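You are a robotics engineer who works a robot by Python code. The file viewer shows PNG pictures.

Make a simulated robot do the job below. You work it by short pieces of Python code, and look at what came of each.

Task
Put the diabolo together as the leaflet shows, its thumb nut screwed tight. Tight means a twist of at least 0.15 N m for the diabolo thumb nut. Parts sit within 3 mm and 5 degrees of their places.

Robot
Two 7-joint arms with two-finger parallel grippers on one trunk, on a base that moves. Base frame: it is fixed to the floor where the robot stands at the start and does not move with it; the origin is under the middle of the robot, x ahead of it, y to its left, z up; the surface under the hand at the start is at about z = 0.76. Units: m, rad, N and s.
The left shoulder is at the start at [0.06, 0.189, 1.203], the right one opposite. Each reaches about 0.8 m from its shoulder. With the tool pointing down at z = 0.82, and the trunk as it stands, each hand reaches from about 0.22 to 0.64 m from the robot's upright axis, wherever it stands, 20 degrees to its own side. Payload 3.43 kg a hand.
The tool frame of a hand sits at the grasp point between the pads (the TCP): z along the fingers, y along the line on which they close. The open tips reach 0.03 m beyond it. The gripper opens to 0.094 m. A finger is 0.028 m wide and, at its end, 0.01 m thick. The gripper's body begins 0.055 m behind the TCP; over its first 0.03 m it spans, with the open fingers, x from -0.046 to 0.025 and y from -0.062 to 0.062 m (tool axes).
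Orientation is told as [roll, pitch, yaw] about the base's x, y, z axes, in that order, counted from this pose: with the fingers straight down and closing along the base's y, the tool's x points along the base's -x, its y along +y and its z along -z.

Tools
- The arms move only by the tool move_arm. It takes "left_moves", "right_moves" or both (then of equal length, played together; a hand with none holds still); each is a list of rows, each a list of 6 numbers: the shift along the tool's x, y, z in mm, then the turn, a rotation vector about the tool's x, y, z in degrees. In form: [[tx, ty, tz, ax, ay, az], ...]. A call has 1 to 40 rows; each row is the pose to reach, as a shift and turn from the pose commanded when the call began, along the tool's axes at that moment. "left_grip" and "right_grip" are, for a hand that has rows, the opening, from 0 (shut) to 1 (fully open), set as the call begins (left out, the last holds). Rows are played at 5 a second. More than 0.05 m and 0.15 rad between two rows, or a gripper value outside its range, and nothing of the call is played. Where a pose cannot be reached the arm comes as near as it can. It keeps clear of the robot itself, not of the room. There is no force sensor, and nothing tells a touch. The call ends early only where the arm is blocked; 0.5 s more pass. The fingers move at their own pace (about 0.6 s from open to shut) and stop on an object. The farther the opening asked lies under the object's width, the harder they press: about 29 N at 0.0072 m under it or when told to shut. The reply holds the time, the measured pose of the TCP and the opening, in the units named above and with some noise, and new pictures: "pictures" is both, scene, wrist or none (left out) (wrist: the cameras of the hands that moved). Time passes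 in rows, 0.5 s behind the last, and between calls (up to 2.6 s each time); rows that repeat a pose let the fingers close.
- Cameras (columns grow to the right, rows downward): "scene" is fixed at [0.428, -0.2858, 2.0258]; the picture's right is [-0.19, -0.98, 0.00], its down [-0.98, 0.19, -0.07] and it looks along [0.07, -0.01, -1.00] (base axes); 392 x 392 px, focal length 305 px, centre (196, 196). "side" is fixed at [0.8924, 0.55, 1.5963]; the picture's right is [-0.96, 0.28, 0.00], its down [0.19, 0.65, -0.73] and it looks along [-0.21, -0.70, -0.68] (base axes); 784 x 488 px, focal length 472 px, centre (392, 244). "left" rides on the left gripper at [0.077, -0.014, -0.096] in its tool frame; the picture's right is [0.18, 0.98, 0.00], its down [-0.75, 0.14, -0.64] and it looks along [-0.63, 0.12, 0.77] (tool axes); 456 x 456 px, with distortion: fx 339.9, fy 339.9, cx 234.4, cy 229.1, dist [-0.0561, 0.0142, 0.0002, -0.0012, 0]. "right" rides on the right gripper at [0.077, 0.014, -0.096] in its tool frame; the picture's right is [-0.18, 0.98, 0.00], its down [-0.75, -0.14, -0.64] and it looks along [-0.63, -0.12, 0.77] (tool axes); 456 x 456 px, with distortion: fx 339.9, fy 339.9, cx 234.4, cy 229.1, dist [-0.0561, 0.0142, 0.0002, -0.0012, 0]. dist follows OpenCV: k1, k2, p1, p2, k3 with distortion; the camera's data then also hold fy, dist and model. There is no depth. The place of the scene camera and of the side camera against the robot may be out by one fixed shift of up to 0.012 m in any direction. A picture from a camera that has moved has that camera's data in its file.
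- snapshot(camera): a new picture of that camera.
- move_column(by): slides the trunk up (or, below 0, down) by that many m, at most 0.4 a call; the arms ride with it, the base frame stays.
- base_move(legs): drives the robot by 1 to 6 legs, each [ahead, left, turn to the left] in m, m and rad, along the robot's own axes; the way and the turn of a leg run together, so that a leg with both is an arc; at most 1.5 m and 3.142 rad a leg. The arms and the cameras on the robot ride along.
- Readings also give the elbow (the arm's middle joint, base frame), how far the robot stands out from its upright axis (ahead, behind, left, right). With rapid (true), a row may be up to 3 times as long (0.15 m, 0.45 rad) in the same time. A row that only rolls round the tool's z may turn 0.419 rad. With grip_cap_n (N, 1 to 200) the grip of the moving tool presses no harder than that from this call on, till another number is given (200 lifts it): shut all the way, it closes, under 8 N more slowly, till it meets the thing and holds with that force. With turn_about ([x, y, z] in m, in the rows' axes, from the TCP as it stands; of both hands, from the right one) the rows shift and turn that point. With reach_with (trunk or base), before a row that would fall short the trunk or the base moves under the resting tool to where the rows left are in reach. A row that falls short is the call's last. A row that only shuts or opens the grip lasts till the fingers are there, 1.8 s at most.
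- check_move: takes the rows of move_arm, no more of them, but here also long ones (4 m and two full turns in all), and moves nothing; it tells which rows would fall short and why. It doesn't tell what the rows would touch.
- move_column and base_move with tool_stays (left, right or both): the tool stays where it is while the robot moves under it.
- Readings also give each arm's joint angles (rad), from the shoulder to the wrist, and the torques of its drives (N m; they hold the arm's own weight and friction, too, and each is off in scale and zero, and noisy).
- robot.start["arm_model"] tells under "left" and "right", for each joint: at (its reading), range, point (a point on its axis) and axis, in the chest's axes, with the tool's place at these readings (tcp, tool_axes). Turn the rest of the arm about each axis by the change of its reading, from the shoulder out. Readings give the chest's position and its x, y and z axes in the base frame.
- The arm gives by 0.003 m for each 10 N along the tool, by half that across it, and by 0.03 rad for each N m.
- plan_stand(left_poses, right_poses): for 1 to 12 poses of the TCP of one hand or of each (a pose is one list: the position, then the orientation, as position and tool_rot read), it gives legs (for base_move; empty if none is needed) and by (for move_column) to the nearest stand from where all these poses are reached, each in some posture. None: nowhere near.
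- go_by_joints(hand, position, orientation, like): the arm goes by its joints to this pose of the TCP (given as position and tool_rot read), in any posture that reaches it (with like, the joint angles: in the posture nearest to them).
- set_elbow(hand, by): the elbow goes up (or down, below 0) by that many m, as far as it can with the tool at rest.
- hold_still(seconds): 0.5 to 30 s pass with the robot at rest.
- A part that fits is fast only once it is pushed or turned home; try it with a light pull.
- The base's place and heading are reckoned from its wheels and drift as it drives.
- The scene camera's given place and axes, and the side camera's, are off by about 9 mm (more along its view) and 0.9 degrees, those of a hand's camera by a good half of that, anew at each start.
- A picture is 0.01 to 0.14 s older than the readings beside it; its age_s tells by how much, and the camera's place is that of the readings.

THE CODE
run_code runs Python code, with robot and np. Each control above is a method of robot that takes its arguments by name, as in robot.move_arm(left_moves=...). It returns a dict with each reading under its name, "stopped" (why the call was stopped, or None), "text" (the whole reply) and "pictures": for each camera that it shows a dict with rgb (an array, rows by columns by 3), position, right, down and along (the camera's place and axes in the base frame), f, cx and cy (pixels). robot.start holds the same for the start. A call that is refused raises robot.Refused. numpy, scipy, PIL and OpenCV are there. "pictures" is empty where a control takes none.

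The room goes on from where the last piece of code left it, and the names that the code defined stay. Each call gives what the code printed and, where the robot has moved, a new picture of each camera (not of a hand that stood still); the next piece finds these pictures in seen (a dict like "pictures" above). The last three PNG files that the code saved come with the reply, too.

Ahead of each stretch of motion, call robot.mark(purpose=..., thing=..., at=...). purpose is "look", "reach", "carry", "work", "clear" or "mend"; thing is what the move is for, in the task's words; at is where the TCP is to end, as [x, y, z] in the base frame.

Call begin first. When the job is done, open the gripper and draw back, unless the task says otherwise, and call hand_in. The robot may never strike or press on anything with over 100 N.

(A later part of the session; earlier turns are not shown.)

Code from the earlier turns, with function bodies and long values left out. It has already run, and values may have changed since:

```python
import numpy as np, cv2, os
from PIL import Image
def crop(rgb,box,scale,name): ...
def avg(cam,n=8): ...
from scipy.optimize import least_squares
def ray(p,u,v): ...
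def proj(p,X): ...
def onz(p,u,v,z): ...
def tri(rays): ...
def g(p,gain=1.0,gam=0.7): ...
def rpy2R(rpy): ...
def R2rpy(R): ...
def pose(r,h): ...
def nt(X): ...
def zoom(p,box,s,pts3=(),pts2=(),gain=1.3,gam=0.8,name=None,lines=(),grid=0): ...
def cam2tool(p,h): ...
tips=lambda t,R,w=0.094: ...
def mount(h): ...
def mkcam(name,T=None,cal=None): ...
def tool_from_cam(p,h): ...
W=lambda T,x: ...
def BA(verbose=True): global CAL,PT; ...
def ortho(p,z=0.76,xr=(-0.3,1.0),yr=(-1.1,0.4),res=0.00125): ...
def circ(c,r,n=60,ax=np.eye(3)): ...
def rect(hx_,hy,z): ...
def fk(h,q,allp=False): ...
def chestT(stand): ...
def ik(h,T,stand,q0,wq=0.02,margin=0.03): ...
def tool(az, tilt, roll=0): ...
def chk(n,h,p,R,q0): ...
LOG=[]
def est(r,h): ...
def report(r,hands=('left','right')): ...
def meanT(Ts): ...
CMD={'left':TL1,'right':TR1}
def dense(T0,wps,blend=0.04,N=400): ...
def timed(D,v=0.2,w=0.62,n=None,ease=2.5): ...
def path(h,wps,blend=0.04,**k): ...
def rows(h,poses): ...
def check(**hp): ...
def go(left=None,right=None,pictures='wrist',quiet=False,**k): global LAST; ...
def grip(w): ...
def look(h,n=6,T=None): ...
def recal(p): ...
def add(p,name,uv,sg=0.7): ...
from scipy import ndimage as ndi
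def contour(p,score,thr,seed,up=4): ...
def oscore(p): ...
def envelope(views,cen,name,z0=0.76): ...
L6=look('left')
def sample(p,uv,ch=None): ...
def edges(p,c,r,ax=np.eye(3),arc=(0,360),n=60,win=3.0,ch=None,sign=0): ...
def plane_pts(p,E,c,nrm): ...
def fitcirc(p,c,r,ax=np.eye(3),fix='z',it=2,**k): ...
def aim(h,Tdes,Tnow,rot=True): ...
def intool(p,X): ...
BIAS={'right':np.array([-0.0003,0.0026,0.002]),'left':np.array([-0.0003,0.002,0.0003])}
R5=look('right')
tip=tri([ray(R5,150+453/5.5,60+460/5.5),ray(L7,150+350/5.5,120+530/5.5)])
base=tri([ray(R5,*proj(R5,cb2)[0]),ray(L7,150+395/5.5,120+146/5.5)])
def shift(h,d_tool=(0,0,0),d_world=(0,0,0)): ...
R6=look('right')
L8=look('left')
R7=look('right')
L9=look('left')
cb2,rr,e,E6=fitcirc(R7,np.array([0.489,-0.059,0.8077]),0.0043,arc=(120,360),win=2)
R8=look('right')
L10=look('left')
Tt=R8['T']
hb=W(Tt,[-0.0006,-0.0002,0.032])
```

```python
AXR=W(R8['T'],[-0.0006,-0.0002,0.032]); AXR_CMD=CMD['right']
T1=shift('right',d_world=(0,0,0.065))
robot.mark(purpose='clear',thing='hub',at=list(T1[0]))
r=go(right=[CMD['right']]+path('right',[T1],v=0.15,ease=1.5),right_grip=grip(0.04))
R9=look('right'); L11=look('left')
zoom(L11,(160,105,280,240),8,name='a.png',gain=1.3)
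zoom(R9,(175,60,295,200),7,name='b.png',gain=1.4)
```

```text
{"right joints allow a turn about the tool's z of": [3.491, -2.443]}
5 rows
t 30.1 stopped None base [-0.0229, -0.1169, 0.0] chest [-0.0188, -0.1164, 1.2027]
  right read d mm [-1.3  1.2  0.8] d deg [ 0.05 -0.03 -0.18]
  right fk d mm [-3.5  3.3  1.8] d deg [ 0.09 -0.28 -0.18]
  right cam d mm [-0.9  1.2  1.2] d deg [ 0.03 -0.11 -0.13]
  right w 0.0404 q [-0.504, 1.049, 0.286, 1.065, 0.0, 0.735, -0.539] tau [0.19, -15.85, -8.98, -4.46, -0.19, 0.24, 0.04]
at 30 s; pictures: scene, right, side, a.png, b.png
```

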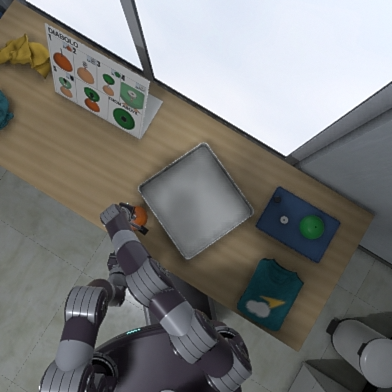

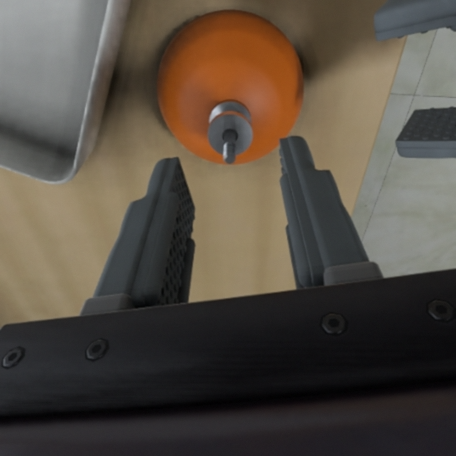

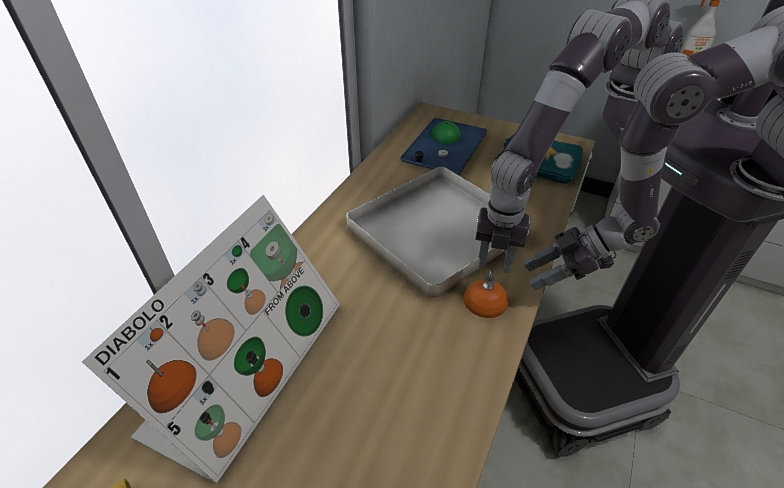

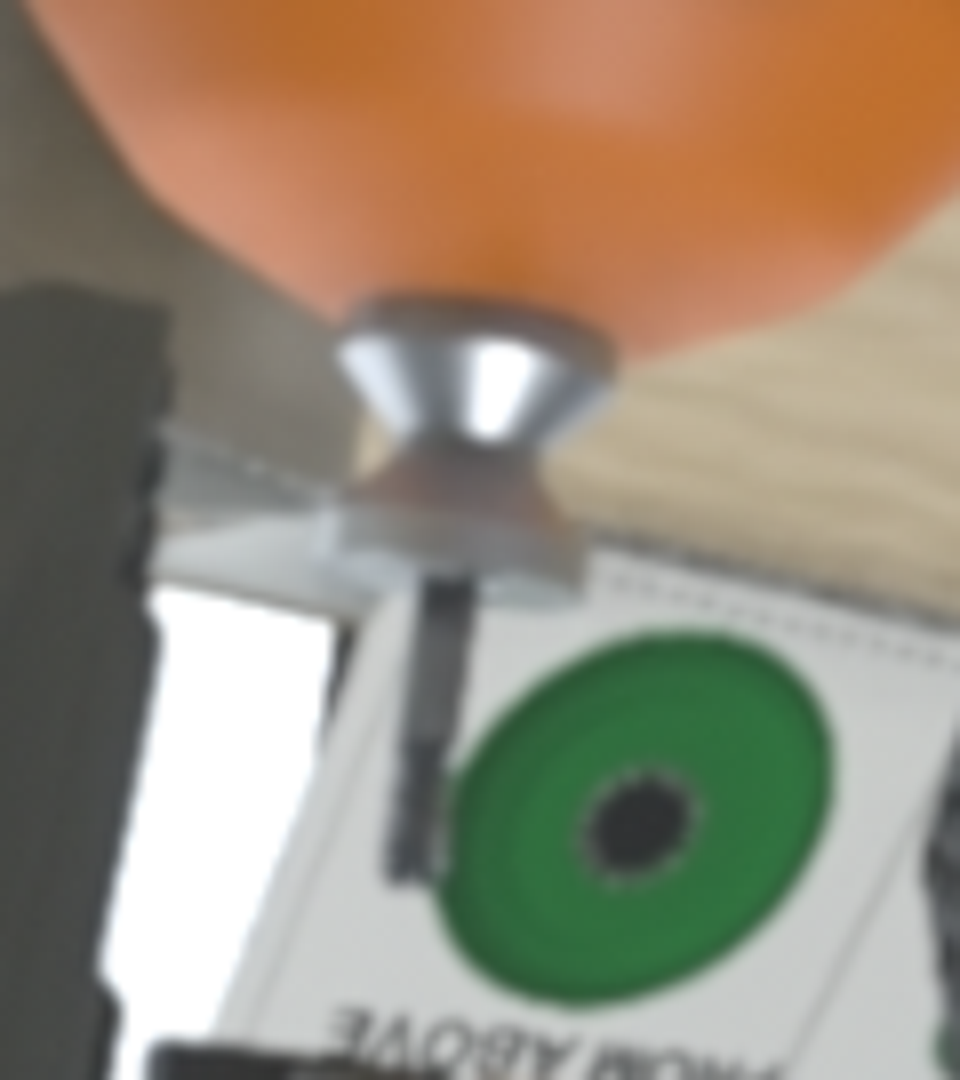

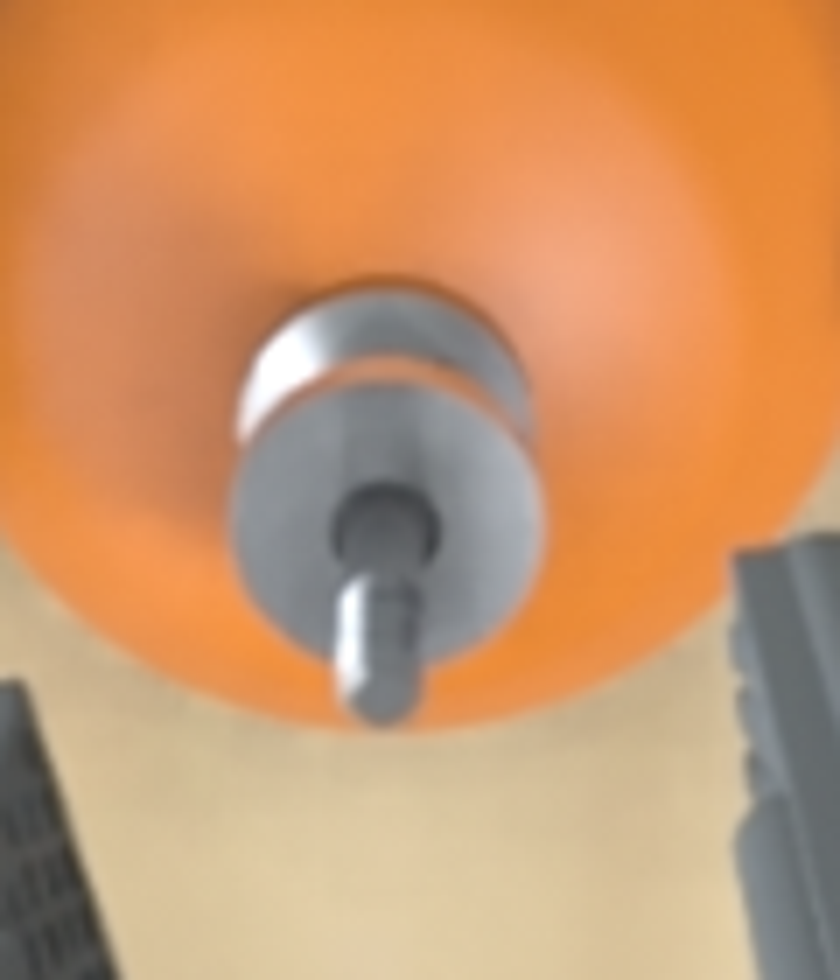

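```python
t0,R0_=CMD['right']
Gc=np.array([0.3104,-0.7676,0.764])
Rg=tool(-60,0)
Th=(np.array([Gc[0],Gc[1],0.865])-BIAS['right'],Rg)
pl=path('right',[(np.array([0.49,-0.30,0.92]),tool(30,0)),(np.array([0.42,-0.58,0.905]),tool(-25,0)),Th],blend=0.1,v=0.24,ease=2.5)
check(right=pl)
robot.mark(purpose='reach',thing='green cup',at=[Gc[0],Gc[1],0.808])
r=go(right=pl,right_grip=1.0)
R10=look('right')
PROF=[(0.05,0),(0.049,0.008),(0.0425,0.024),(0.031,0.038),(0.013,0.047)]
zoom(R10,(100,0,380,280),4,name='a.png',gain=1.6,lines=[circ(Gc+[0,0,z],r_) for r_,z in PROF])
```

```text
every row is in reach
{"right joints allow a turn about the tool's z of": [2.967, -2.967]}
20 rows
t 35.1 stopped None base [-0.0229, -0.1169, 0.0] chest [-0.0182, -0.1195, 1.2025]
  right read d mm [-0.7  1.6 -0.1] d deg [-0.16  0.04 -0.05]
  right fk d mm [-2.6  3.5  2.4] d deg [-0.18  0.03 -0.16]
  right cam d mm [-0.2  1.1  1.7] d deg [-0.16  0.12 -0.08]
  right w 0.0938 q [1.044, 1.251, 0.225, 0.859, -0.003, 0.803, 0.009] tau [-0.02, -17.54, -8.97, -4.05, -0.2, 0.17, 0.05]
at 35 s; pictures: scene, right, side, a.png
```

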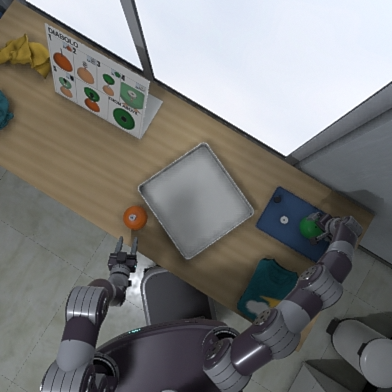

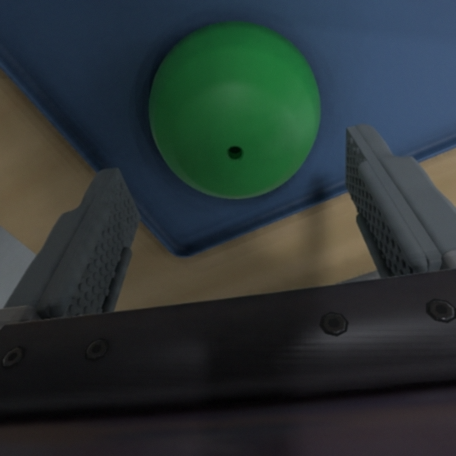

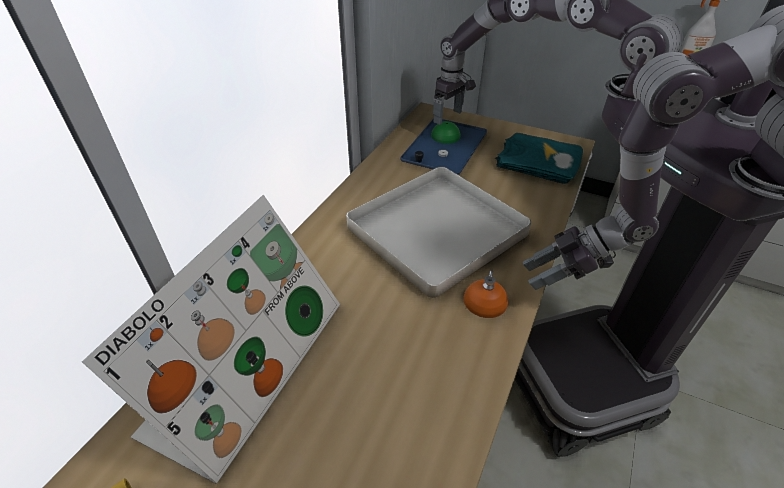

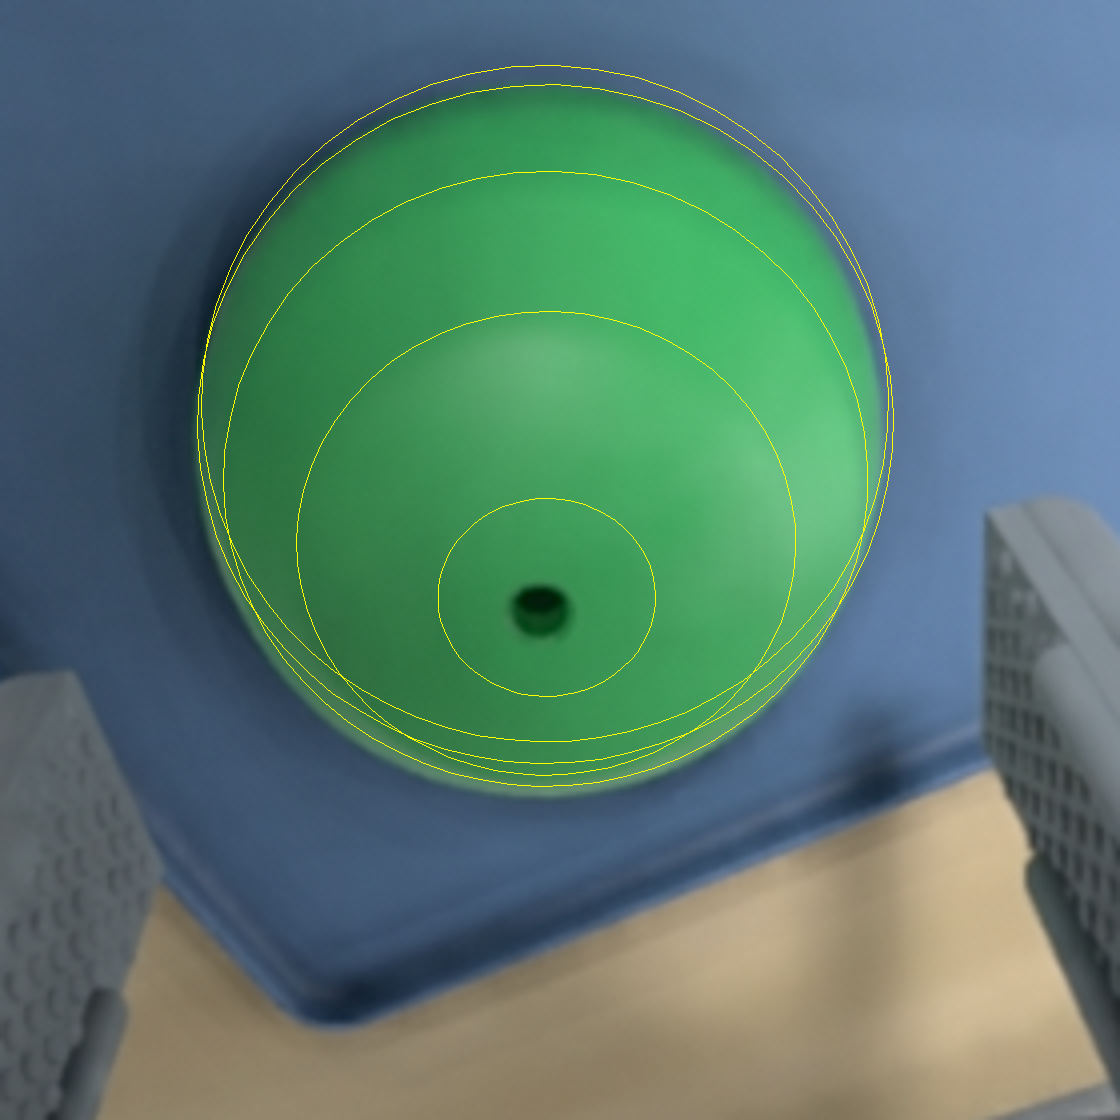

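```python
def gscore(p): a=p['f32']; return (a[...,1]-a[...,2])/(a[...,1]+a[...,2]+6)
def sil_res(p,E,c,a,prof,rays=None):
    rs=rays or [ray(p,u,v) for u,v in E]; o=rs[0][0]; D=np.array([d for _,d in rs])
    s0=(c+a*0.02-o)@D.T; s_=s0[:,None]+np.linspace(-.06,.06,241)[None,:]
    X=o+s_[...,None]*D[:,None,:]-c; z=X@a; rr=np.linalg.norm(X-z[...,None]*a,axis=2)
    pr=np.array(prof); sd=np.maximum(-z,z-pr[-1,1])
    for (r1,z1),(r2,z2) in zip(pr,pr[1:]):
        n=np.array([z2-z1,r1-r2]); n/=np.linalg.norm(n); sd=np.maximum(sd,(rr-r1)*n[0]+(z-z1)*n[1])
    return sd.min(1)*1000
Z=np.array([0,0,1.])
def refine(p,E,win=2.5):
    # move contour points to the strongest colour edge along the normal
    tg=np.roll(E,-3,0)-np.roll(E,3,0); nn=np.stack([tg[:,1],-tg[:,0]],1); nn/=np.linalg.norm(nn,axis=1)[:,None]+1e-9
    s_=np.arange(-win,win+.01,.1); I=sample(p,E[:,None,:]+s_[None,:,None]*nn[:,None,:])
    G=ndi.gaussian_filter1d(np.linalg.norm(np.gradient(I,axis=1),axis=2),3,axis=1); k=G.argmax(1); ok=(k>1)&(k<len(s_)-2)
    return (E+s_[k][:,None]*nn)[ok]
Eg=refine(R10,contour(R10,gscore(R10),0.03,(235,100))[::8])
L6=recal(L6); Eo=refine(L6,contour(L6,oscore(L6),0.2,(235,90))[::6]); Eo=Eo[~((abs(Eo[:,0]-223)<9)&(Eo[:,1]>138))]
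R5=recal(R5); Eo2=refine(R5,contour(R5,oscore(R5),0.2,(235,60))[::8]); Eo2=Eo2[Eo2[:,1]<130]
rg_,ro_,ro2_=[[ray(p,u,v) for u,v in E] for p,E in ((R10,Eg),(L6,Eo),(R5,Eo2))]
hc,rr,e,Eh=fitcirc(R10,np.array([0.3104,-0.7676,0.811])+R10['T'][1]@np.array([-0.0012,-0.0005,0]),0.0038,win=2); print('hole',hc,rr,e); huv=proj(R10,hc)[0]
x0=np.concatenate([np.array(PROF).ravel()[[0,2,3,4,5,6,7,8,9]],Gc,[0.489,-0.06,0.76],[0.489,-0.059,0.76]])*1000
def unp(x):
    x=x/1000; return [(x[0],0),(x[1],x[2]),(x[3],x[4]),(x[5],x[6]),(x[7],x[8])],x[9:12],x[12:15],x[15:18]
def f(x):
    pr,g_,o1,o2=unp(x)
    return np.concatenate([sil_res(R10,Eg,g_,Z,pr,rg_),sil_res(L6,Eo,o1,Z,pr,ro_),sil_res(R5,Eo2,o2,Z,pr,ro2_),(proj(R10,g_+Z*pr[-1][1])[0]-huv)*3,(proj(L6,o1+Z*pr[-1][1])[0]-[150+369/5,40+532/5])*2,
       (proj(R5,o2+Z*pr[-1][1])[0]-[232.14,109.8])*3,(x-x0)*0.1,(o1-o2)*1000*0.5,[(o2[2]-0.7605)*1000]])
s=least_squares(f,x0,loss='soft_l1',f_scale=0.3,diff_step=None,x_scale=1.0); pr,g_,o1,o2=unp(s.x); print(np.array(pr)*1000,g_,o1,o2,np.median(abs(s.fun)))
zoom(R10,(130,0,340,210),4.5,name='a.png',gain=1.6,lines=[circ(g_+[0,0,z],r_) for r_,z in pr],pts2=list(Eg)+list(Eh))
zoom(L6,(150,25,320,165),6,name='b.png',gain=1.6,lines=[circ(o1+[0,0,z],r_) for r_,z in pr],pts2=list(Eo))
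```

```text
hole [ 0.31  -0.769  0.811] 0.003438989933242386 0.05779134503157944
[[49.3594  0.    ]
 [48.3765  9.6501]
 [42.868  24.1049]
 [30.7126 38.4418]
 [13.2079 47.7783]] [ 0.31   -0.7693  0.7639] [ 0.4879 -0.0593  0.7603] [ 0.4897 -0.0589  0.7606] 0.06664985373960236
at 35 s; pictures: a.png, b.png
```

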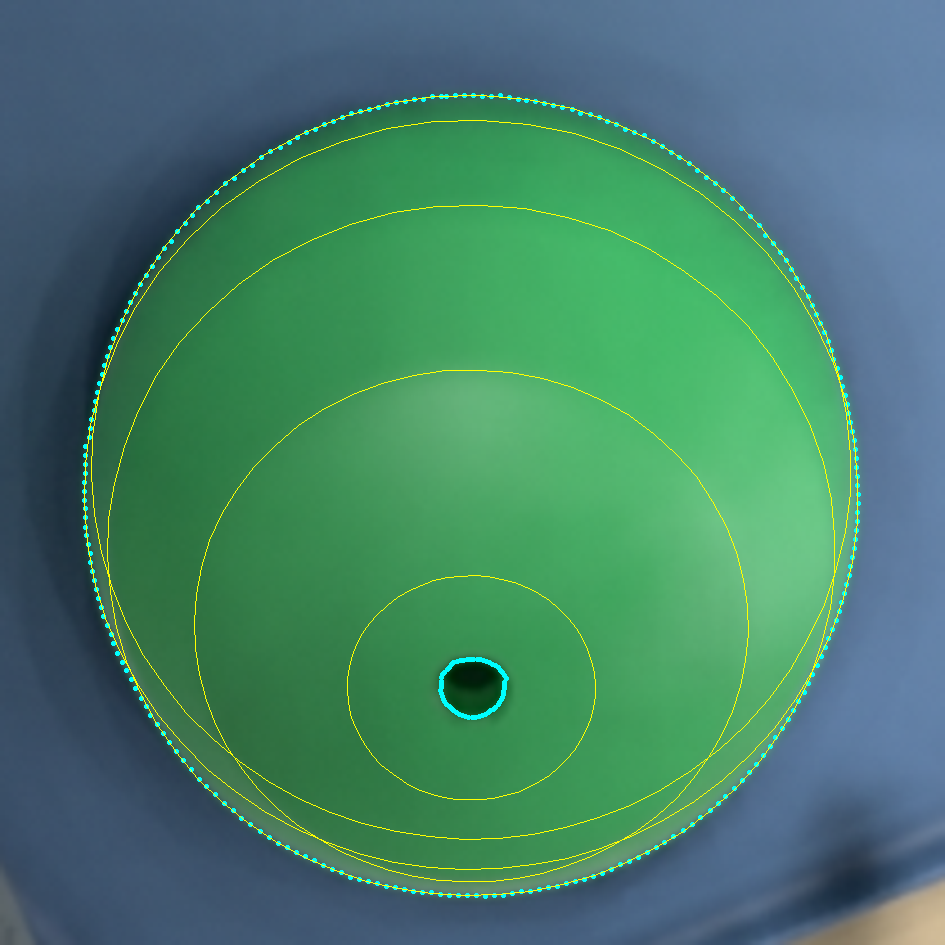

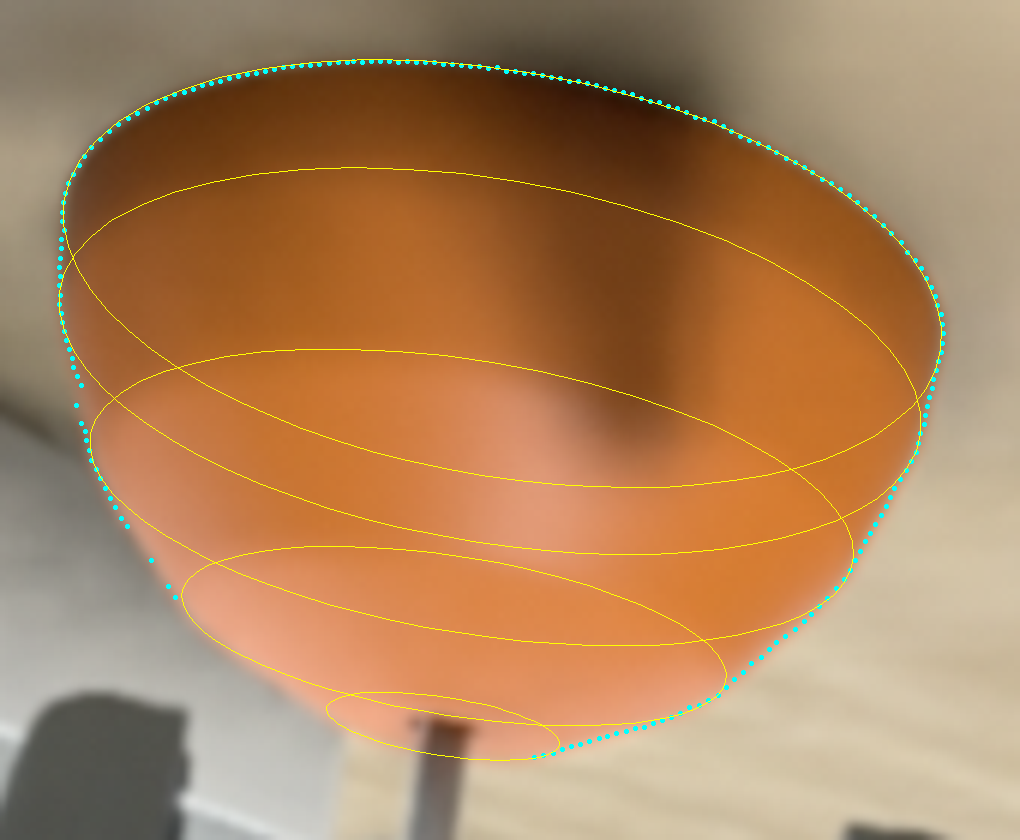

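```python
PROF=pr; Gc=g_.copy()
Tg=aim('right',(Gc+[0,0,0.0445],Rg),R10['T'])
robot.mark(purpose='reach',thing='green cup',at=list(Tg[0]))
r=go(right=path('right',[(Tg[0]+[0,0,0.03],Tg[1]),Tg],v=0.08,blend=0.01))
R11=look('right')
def fitcup(p,E,c,a,huv=None,free_axis=True,prof=None,w=3):
    prof=prof or PROF; rs=[ray(p,u,v) for u,v in E]
    b1=np.cross(a,[0.3,0.5,0.81]); b1/=np.linalg.norm(b1); b2=np.cross(a,b1)
    def un(x):
        aa=a+(b1*x[3]+b2*x[4])/50; return c+x[:3]/1000,aa/np.linalg.norm(aa)
    def f(x):
        cc,aa=un(x); res=[sil_res(p,E,cc,aa,prof,rs),x[:3]*0.01,x[3:]*(0.01 if free_axis else 100)]
        if huv is not None: res.append((proj(p,cc+aa*prof[-1][1])[0]-huv)*w)
        return np.concatenate(res)
    s=least_squares(f,np.zeros(5),loss='cauchy',f_scale=0.25,diff_step=None); cc,aa=un(s.x)
    return cc,aa,np.median(abs(s.fun[:len(E)]))
def frame(a):
    b1=np.cross(a,[0.3,0.5,0.81]); b1/=np.linalg.norm(b1); return np.stack([b1,np.cross(a,b1),a],1)
def cuplines(c,a): return [circ(c+a*z,r_,ax=frame(a)) for r_,z in PROF]
def green_in(p,c,a,seed):
    E=refine(p,contour(p,gscore(p),0.05,seed)[::10])
    E=E[abs(sil_res(p,E,c,a,PROF))<3]
    hc,rr,e,Eh=fitcirc(p,c+a*PROF[-1][1],0.0036,ax=frame(a),win=4,it=3)
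    c,a,e=fitcup(p,E,c,a,proj(p,hc)[0]); return c,a,e,np.vstack([E,Eh]),rr
c,a,e,E,rr=green_in(R11,Gc,Z,(235,150)); print(c,a,e,rr,intool(R11,c))
zoom(R11,(80,20,400,300),3.5,name='a.png',gain=1.6,lines=cuplines(c,a),pts2=list(E))
```

```text
{"right joints allow a turn about the tool's z of": [2.967, -2.967]}
6 rows
t 36.6 stopped None base [-0.0229, -0.1169, 0.0] chest [-0.0182, -0.1193, 1.2025]
  right read d mm [-1.3  1.3  2.6] d deg [-0.22  0.16 -0.14]
  right fk d mm [-2.1  3.2  2.6] d deg [-0.26  0.15 -0.13]
  right cam d mm [0.8 2.7 2. ] d deg [-0.18  0.19 -0.08]
  right w 0.0938 q [1.044, 1.456, 0.173, 0.705, -0.003, 0.806, 0.007] tau [0.32, -17.19, -8.45, -4.43, -0.23, 0.03, 0.05]
[ 0.3099 -0.7689  0.7633] [0.0042 0.0015 1.    ] 0.06410400415253473 0.003940538839242783 [ 0.0003 -0.0002  0.0462]
at 37 s; pictures: scene, right, side, a.png
```

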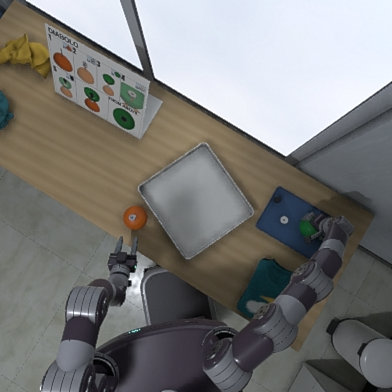

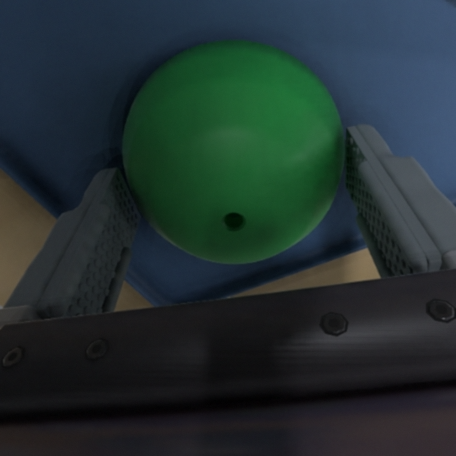

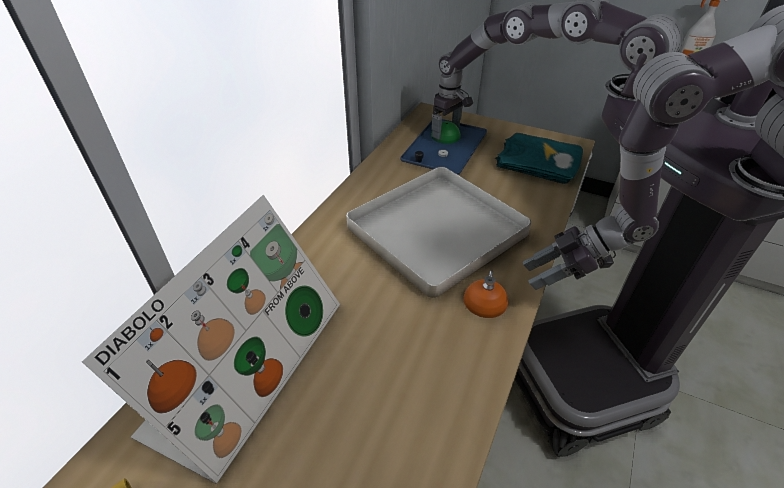

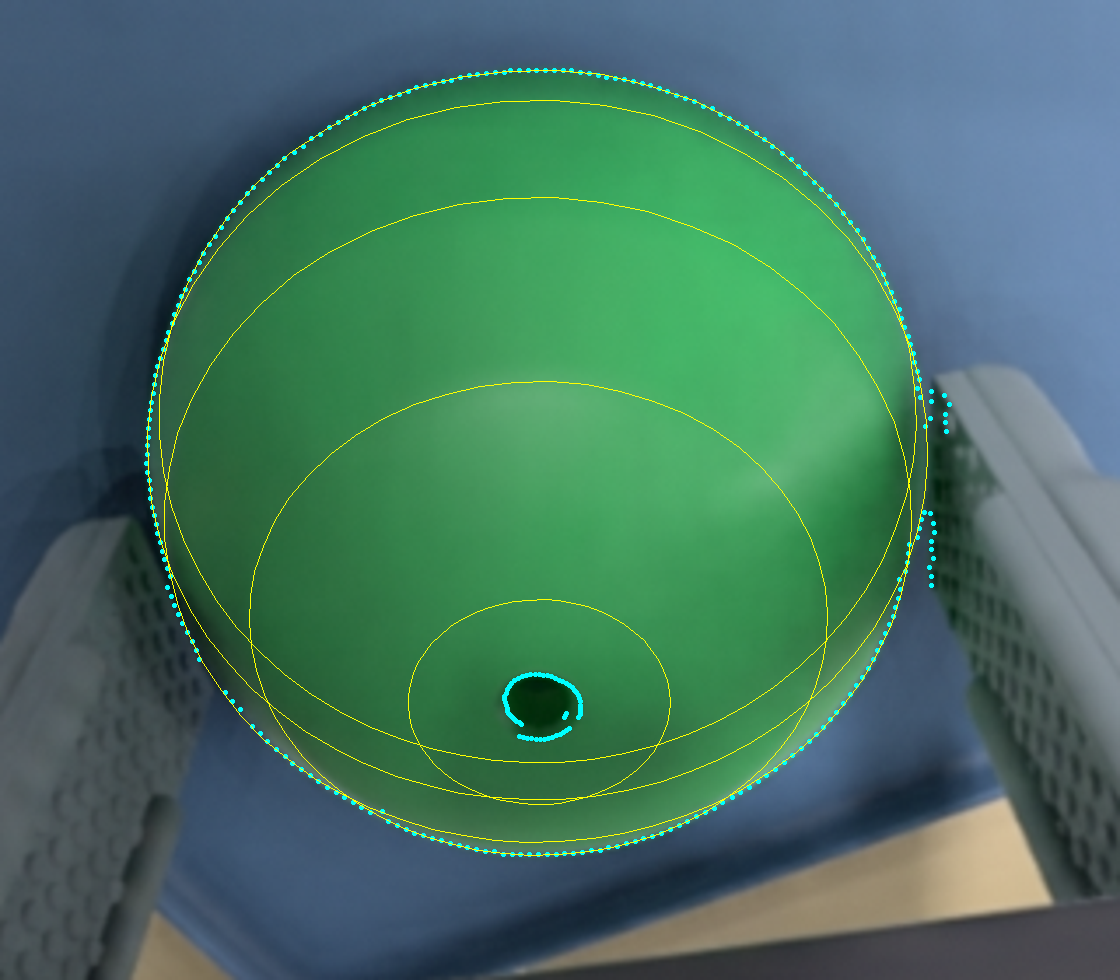

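```python
Tg=shift('right',d_world=(0,0,-0.0022))
r=go(right=[Tg],pictures='none')
r=go(right=[Tg],right_grip=0.0,grip_cap_n=10,pictures='none')
robot.mark(purpose='carry',thing='green cup',at=[0.40,-0.19,1.0])
r=go(right=path('right',[shift('right',d_world=(0,0,0.02))],v=0.06,ease=1.5))
R12=look('right')
c,a,e,E,rr=green_in(R12,W(R12['T'],[0,0,0.045]),Z,(235,150)); print(c,a,e,rr,intool(R12,c),R12['T'][1].T@a)
zoom(R12,(80,20,400,300),3,name='a.png',gain=1.6,lines=cuplines(c,a),pts2=list(E))
```

```text
{"right joints allow a turn about the tool's z of": [2.967, -2.967]}
1 rows
t 37.0 stopped None base [-0.0229, -0.1169, 0.0] chest [-0.0189, -0.1184, 1.2023]
  right read d mm [-1.3  1.2  3.5] d deg [-0.3   0.06 -0.14]
  right fk d mm [-2.   2.7  4.6] d deg [-0.39  0.08 -0.13]
  right w 0.0938 q [1.044, 1.464, 0.168, 0.696, -0.003, 0.81, 0.007] tau [0.74, -15.21, -7.76, -4.12, -0.23, -0.03, -0.03]
{"right joints allow a turn about the tool's z of": [2.967, -2.967]}
1 rows
t 37.9 stopped None base [-0.0229, -0.1169, 0.0] chest [-0.0192, -0.1184, 1.2022]
  right read d mm [-1.4  0.9  3.4] d deg [-0.06 -0.01  0.03]
  right fk d mm [-1.8  2.4  4.6] d deg [-0.09 -0.01  0.01]
  right w 0.0933 q [1.045, 1.473, 0.161, 0.686, 0.002, 0.822, 0.0] tau [-0.02, -14.06, -7.04, -3.66, -0.32, 0.1, 0.11]
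{"right joints allow a turn about the tool's z of": [2.967, -2.967]}
4 rows
t 39.2 stopped None base [-0.0229, -0.1169, 0.0] chest [-0.0191, -0.1185, 1.2036]
  right read d mm [0.8 2.5 1.2] d deg [0.01 0.1  0.03]
  right fk d mm [-2.4  3.9  2.6] d deg [ 0.01  0.16 -0.02]
  right cam d mm [2.2 2.  1.6] d deg [ 0.08  0.14 -0.06]
  right w 0.0821 q [1.044, 1.4, 0.185, 0.744, 0.0, 0.815, 0.003] tau [-0.06, -17.45, -9.31, -4.46, -0.24, 0.26, 0.05]
[ 0.3113 -0.7685  0.7654] [-0.0155  0.0545  0.9984] 0.088750792621596 0.0048897202086791245 [0.0002 0.0001 0.0614] [ 0.059   0.0139 -0.9982]
at 39 s; pictures: scene, right, side, a.png
```

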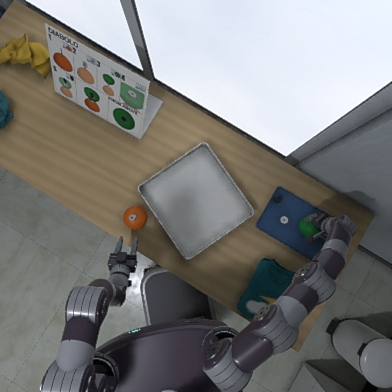

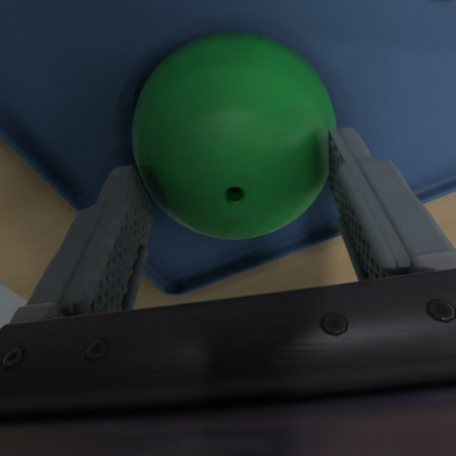

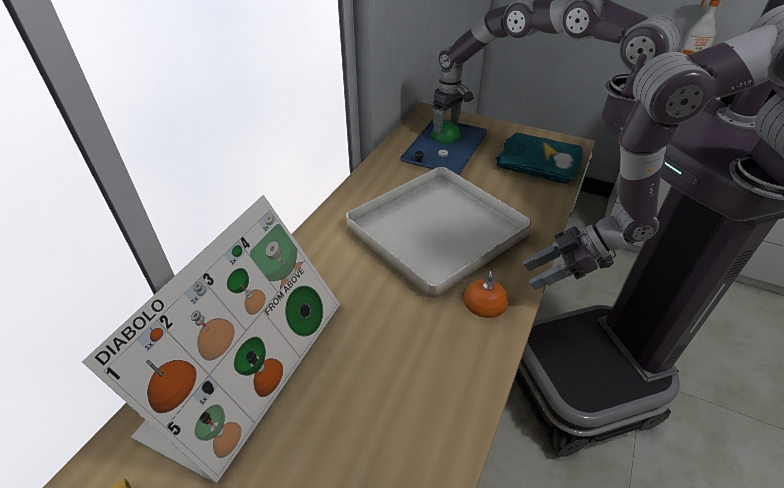

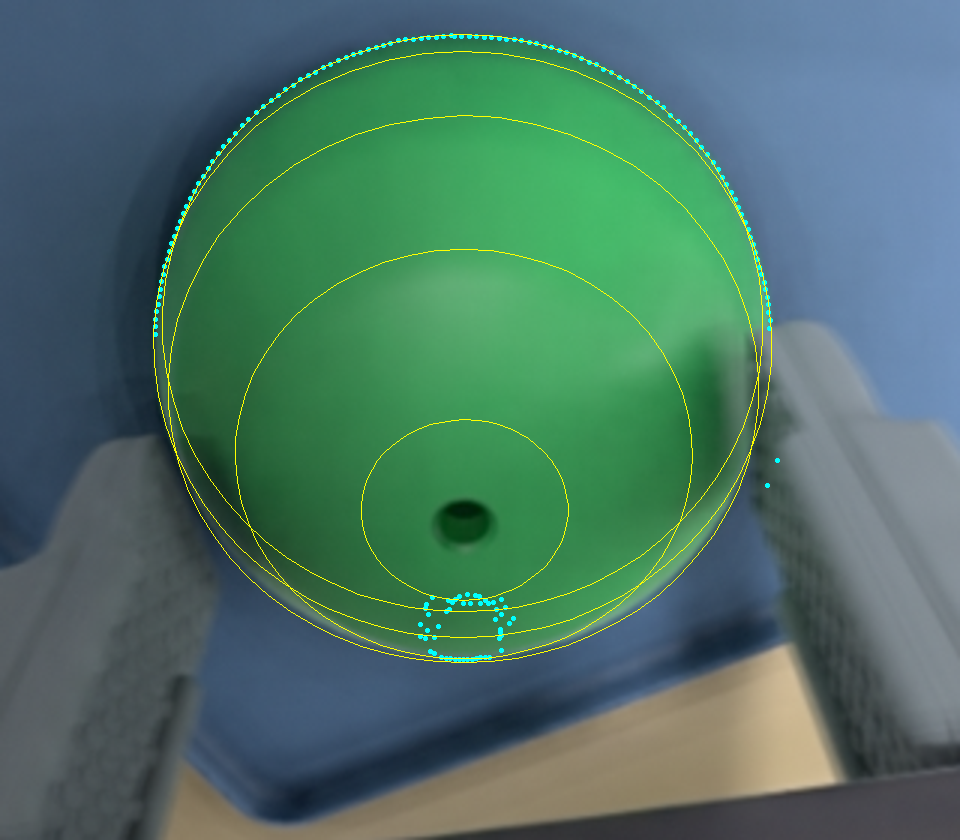

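```python
ims=[LAST['pictures']['right']['rgb'],seen['right']['rgb']]
for i in range(2):
    p=robot.snapshot(camera='right')['pictures']['right']; ims.append(p['rgb']); print(p['position'],p['age_s'])
out=Image.new('RGB',(1280,960))
for i,a_ in enumerate(ims):
    out.paste(zoom(dict(rgb=a_),(80,20,400,260),2,gain=1.7),((i%2)*640,(i//2)*480))
out.save('a.png')
for r_ in LOG[-4:]: print(r_['text'][:60].replace('\n',' '), r_['right_gripper_width'])
print(LOG[-2]['text'])
```

```text
[ 0.2863 -0.6964  0.9225] 0.104
[ 0.2863 -0.6964  0.9225] 0.104
time: 36.6 left_position: [0.3887, -0.0307, 0.8616] left_too 0.0938
time: 37.0 left_position: [0.3885, -0.0305, 0.8617] left_too 0.0938
time: 37.9 left_position: [0.3884, -0.0307, 0.8617] left_too 0.0933
time: 39.2 left_position: [0.3887, -0.031, 0.8616] left_tool 0.0821
time: 37.9
left_position: [0.3884, -0.0307, 0.8617]
left_tool_rot: [0.003, -0.872, -0.278]
left_gripper_width: 0.045
left_joint angles: [-0.291, 0.646, 1.131, 1.635, 0.014, -1.145, 0.003]
left_joint torques: [0.77, -7.89, -4.69, -0.18, -0.11, -0.62, -0.05]
left_elbow: [0.2744, 0.0018, 1.261]
right_position: [0.3098, -0.7705, 0.8083]
right_tool_rot: [0.002, 0.001, -1.045]
right_gripper_width: 0.0933
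right_joint angles: [1.045, 1.473, 0.161, 0.686, 0.002, 0.822, 0.0]
right_joint torques: [-0.02, -14.06, -7.04, -3.66, -0.32, 0.1, 0.11]
right_elbow: [0.2008, -0.5769, 1.173]
right joints allow a turn about the tool's z of: [2.967, -2.967]
trunk travel left (down, up): [-0.775, 0.215]
robot x, y, heading: [-0.0229, -0.1169, 0.0]
stands out: [0.447, 0.241, 0.269, 0.707]
chest position: [-0.0192, -0.1184, 1.2022]
chest axes: [[1.0, 0.0009, -0.0008], [-0.0009, 1.0, 0.0011], [0.0008, -0.0011, 1.0]]
at 40 s; pictures: a.png
```

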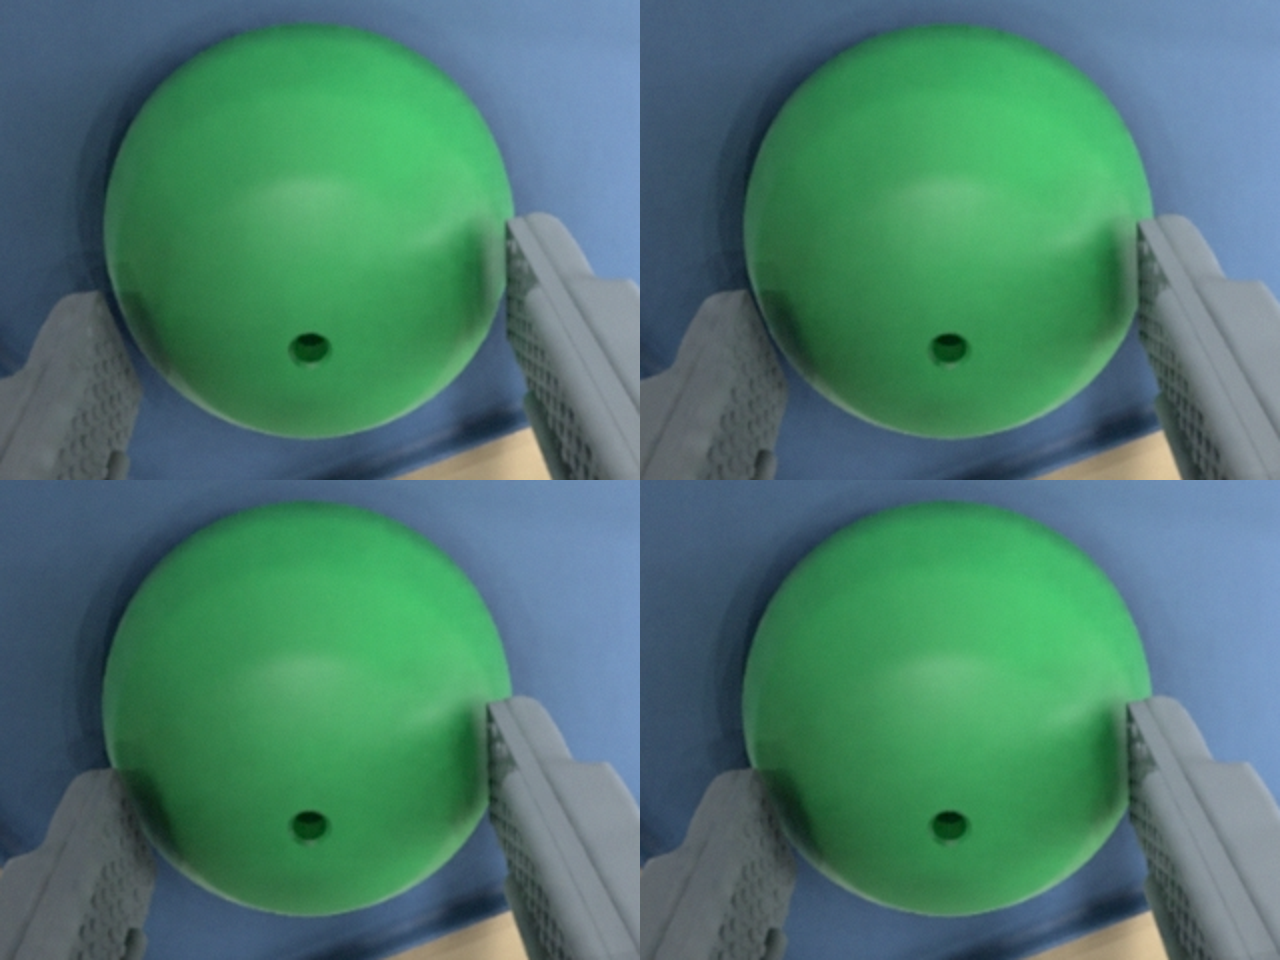

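```python
Tg=shift('right',d_world=(0,0,-0.02))
robot.mark(purpose='mend',thing='green cup',at=list(Tg[0]))
r=go(right=path('right',[Tg],n=5),right_grip=1.0,grip_cap_n=200)
R13=look('right',3)
c,a,e,E,rr=green_in(R13,W(R13['T'],[0,0,0.045]),Z,(235,150)); print(c,a,e,rr,intool(R13,c),R13['T'][1].T@a)
r=go(right=[Tg],right_grip=0.0)
R14=look('right',3)
c,a,e,E,rr=green_in(R14,W(R14['T'],[0,0,0.045]),Z,(235,150)); print(c,a,e,rr,intool(R14,c),R14['T'][1].T@a)
zoom(R14,(80,20,400,300),3,name='a.png',gain=1.6,lines=cuplines(c,a),pts2=list(E))
```

```text
{"right joints allow a turn about the tool's z of": [2.967, -2.967]}
5 rows
t 41.1 stopped None base [-0.0229, -0.1169, 0.0] chest [-0.0176, -0.1195, 1.2022]
  right read d mm [-0.7  1.9  4.5] d deg [ 0.13 -0.23 -0.03]
  right fk d mm [-0.9  2.3  4.3] d deg [ 0.06 -0.24  0.03]
  right cam d mm [1.  0.9 5.2] d deg [ 0.12 -0.23  0.02]
  right w 0.0939 q [1.047, 1.466, 0.166, 0.695, 0.009, 0.815, -0.007] tau [1.29, -15.49, -7.1, -3.39, -0.34, 0.01, -0.03]
[ 0.3111 -0.7696  0.7637] [0.0048 0.0004 1.    ] 0.05874532555553544 0.0033938906942845917 [-0.     -0.0002  0.0458] [-0.0006  0.0112 -0.9999]
{"right joints allow a turn about the tool's z of": [2.967, -2.967]}
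1 rows
t 41.9 stopped None base [-0.0229, -0.1169, 0.0] chest [-0.0176, -0.1194, 1.2021]
  right read d mm [-1.   1.8  4.7] d deg [ 0.08 -0.13 -0.03]
  right fk d mm [-1.4  2.1  4.6] d deg [-0.02 -0.1  -0.05]
  right cam d mm [0.8 0.9 5.2] d deg [ 0.01 -0.09  0.05]
  right w 0.093 q [1.047, 1.464, 0.168, 0.695, 0.005, 0.815, -0.003] tau [0.9, -15.44, -7.34, -3.7, -0.39, -0.1, -0.03]
[ 0.3106 -0.7697  0.7639] [0.0104 0.0031 0.9999] 0.06408609575892595 0.003931733711747088 [ 0.0001 -0.0002  0.0459] [-0.0011  0.0147 -0.9999]
at 42 s; pictures: scene, right, side, a.png
```

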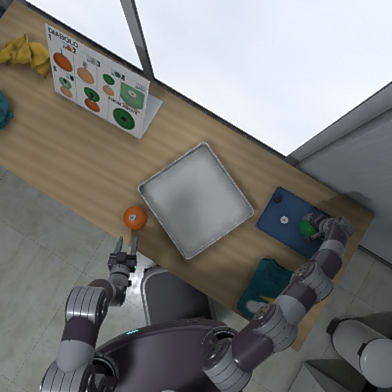

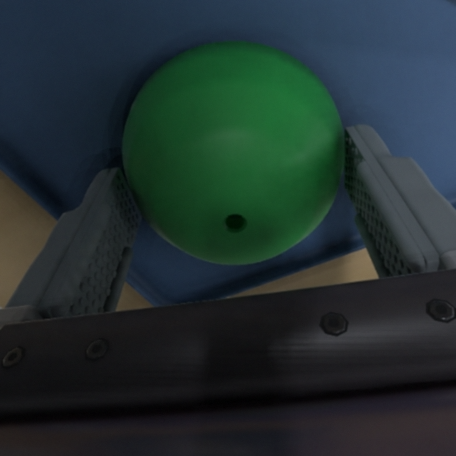

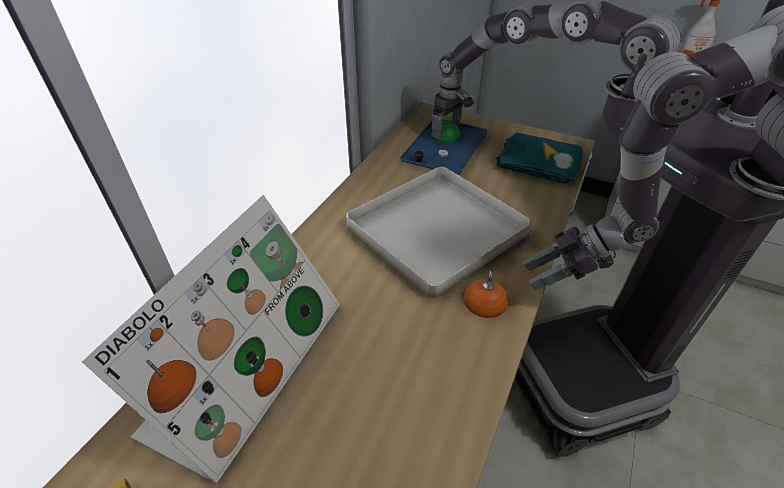

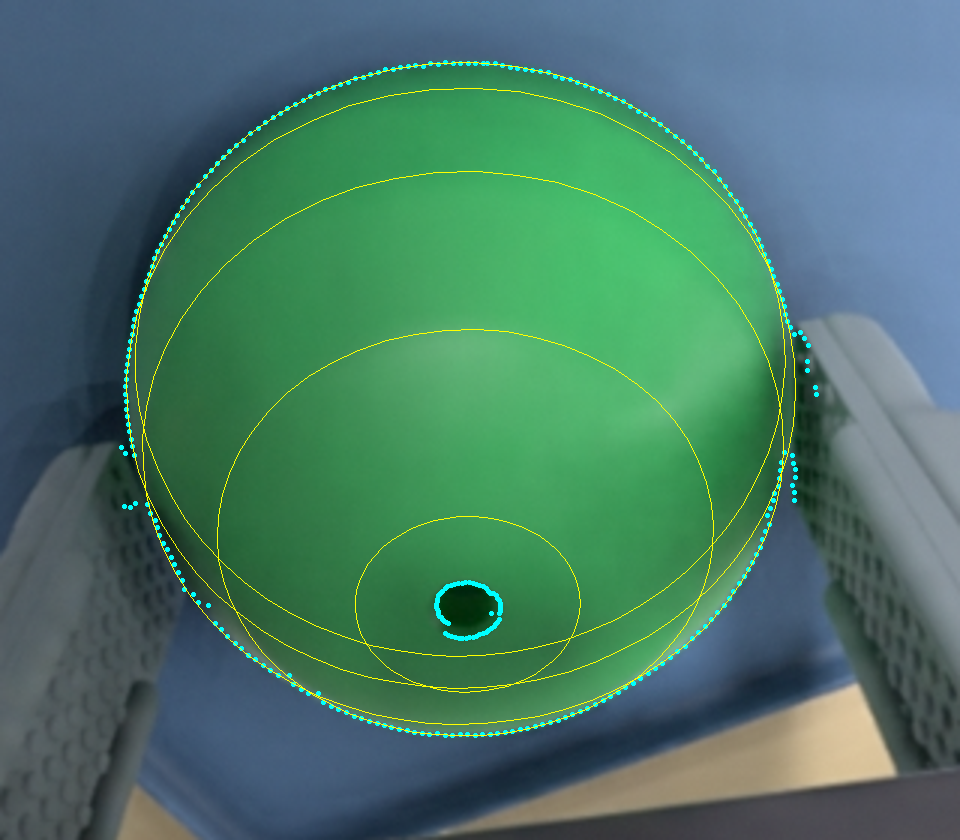

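```python
robot.mark(purpose='carry',thing='green cup',at=[0.40,-0.19,1.0])
r=go(right=path('right',[shift('right',d_world=(0,0,0.014))],n=4))
R15=look('right',3)
def green_auto(p,c,a,seed):
    E=refine(p,contour(p,gscore(p),0.05,seed)[::10])
    c,a,e=fitcup(p,E,c,a,free_axis=False)
    return green_in(p,c,a,seed)
c,a,e,E,rr=green_auto(R15,W(R15['T'],[0,0,0.047]),Z,(235,150)); print(c,a,e,rr,intool(R15,c),R15['T'][1].T@a)
zoom(R15,(80,20,400,300),3,name='a.png',gain=1.6,lines=cuplines(c,a),pts2=list(E))
```

```text
{"right joints allow a turn about the tool's z of": [2.967, -2.967]}
4 rows
t 44.3 stopped None base [-0.0229, -0.1168, 0.0] chest [-0.0205, -0.1154, 1.2028]
  right read d mm [-1.8 -0.1 20.3] d deg [-0.8  -0.1   0.09]
  right fk d mm [-1.9 -0.1 20.7] d deg [-0.77 -0.18  0.06]
  right cam d mm [ 0.9 -1.8 21.3] d deg [-0.73 -0.27  0.03]
  right w 0.036 q [1.047, 1.386, 0.18, 0.744, -0.002, 0.824, 0.0] tau [0.17, 1.66, 4.55, 3.09, 0.06, -0.06, 0.16]
[ 0.3092 -0.7711  0.7639] [0.003  0.0014 1.    ] 0.053384288746001554 0.003546437058974728 [ 0.0022 -0.0004  0.0758] [-0.0117  0.002  -0.9999]
at 44 s; pictures: scene, right, side, a.png
```

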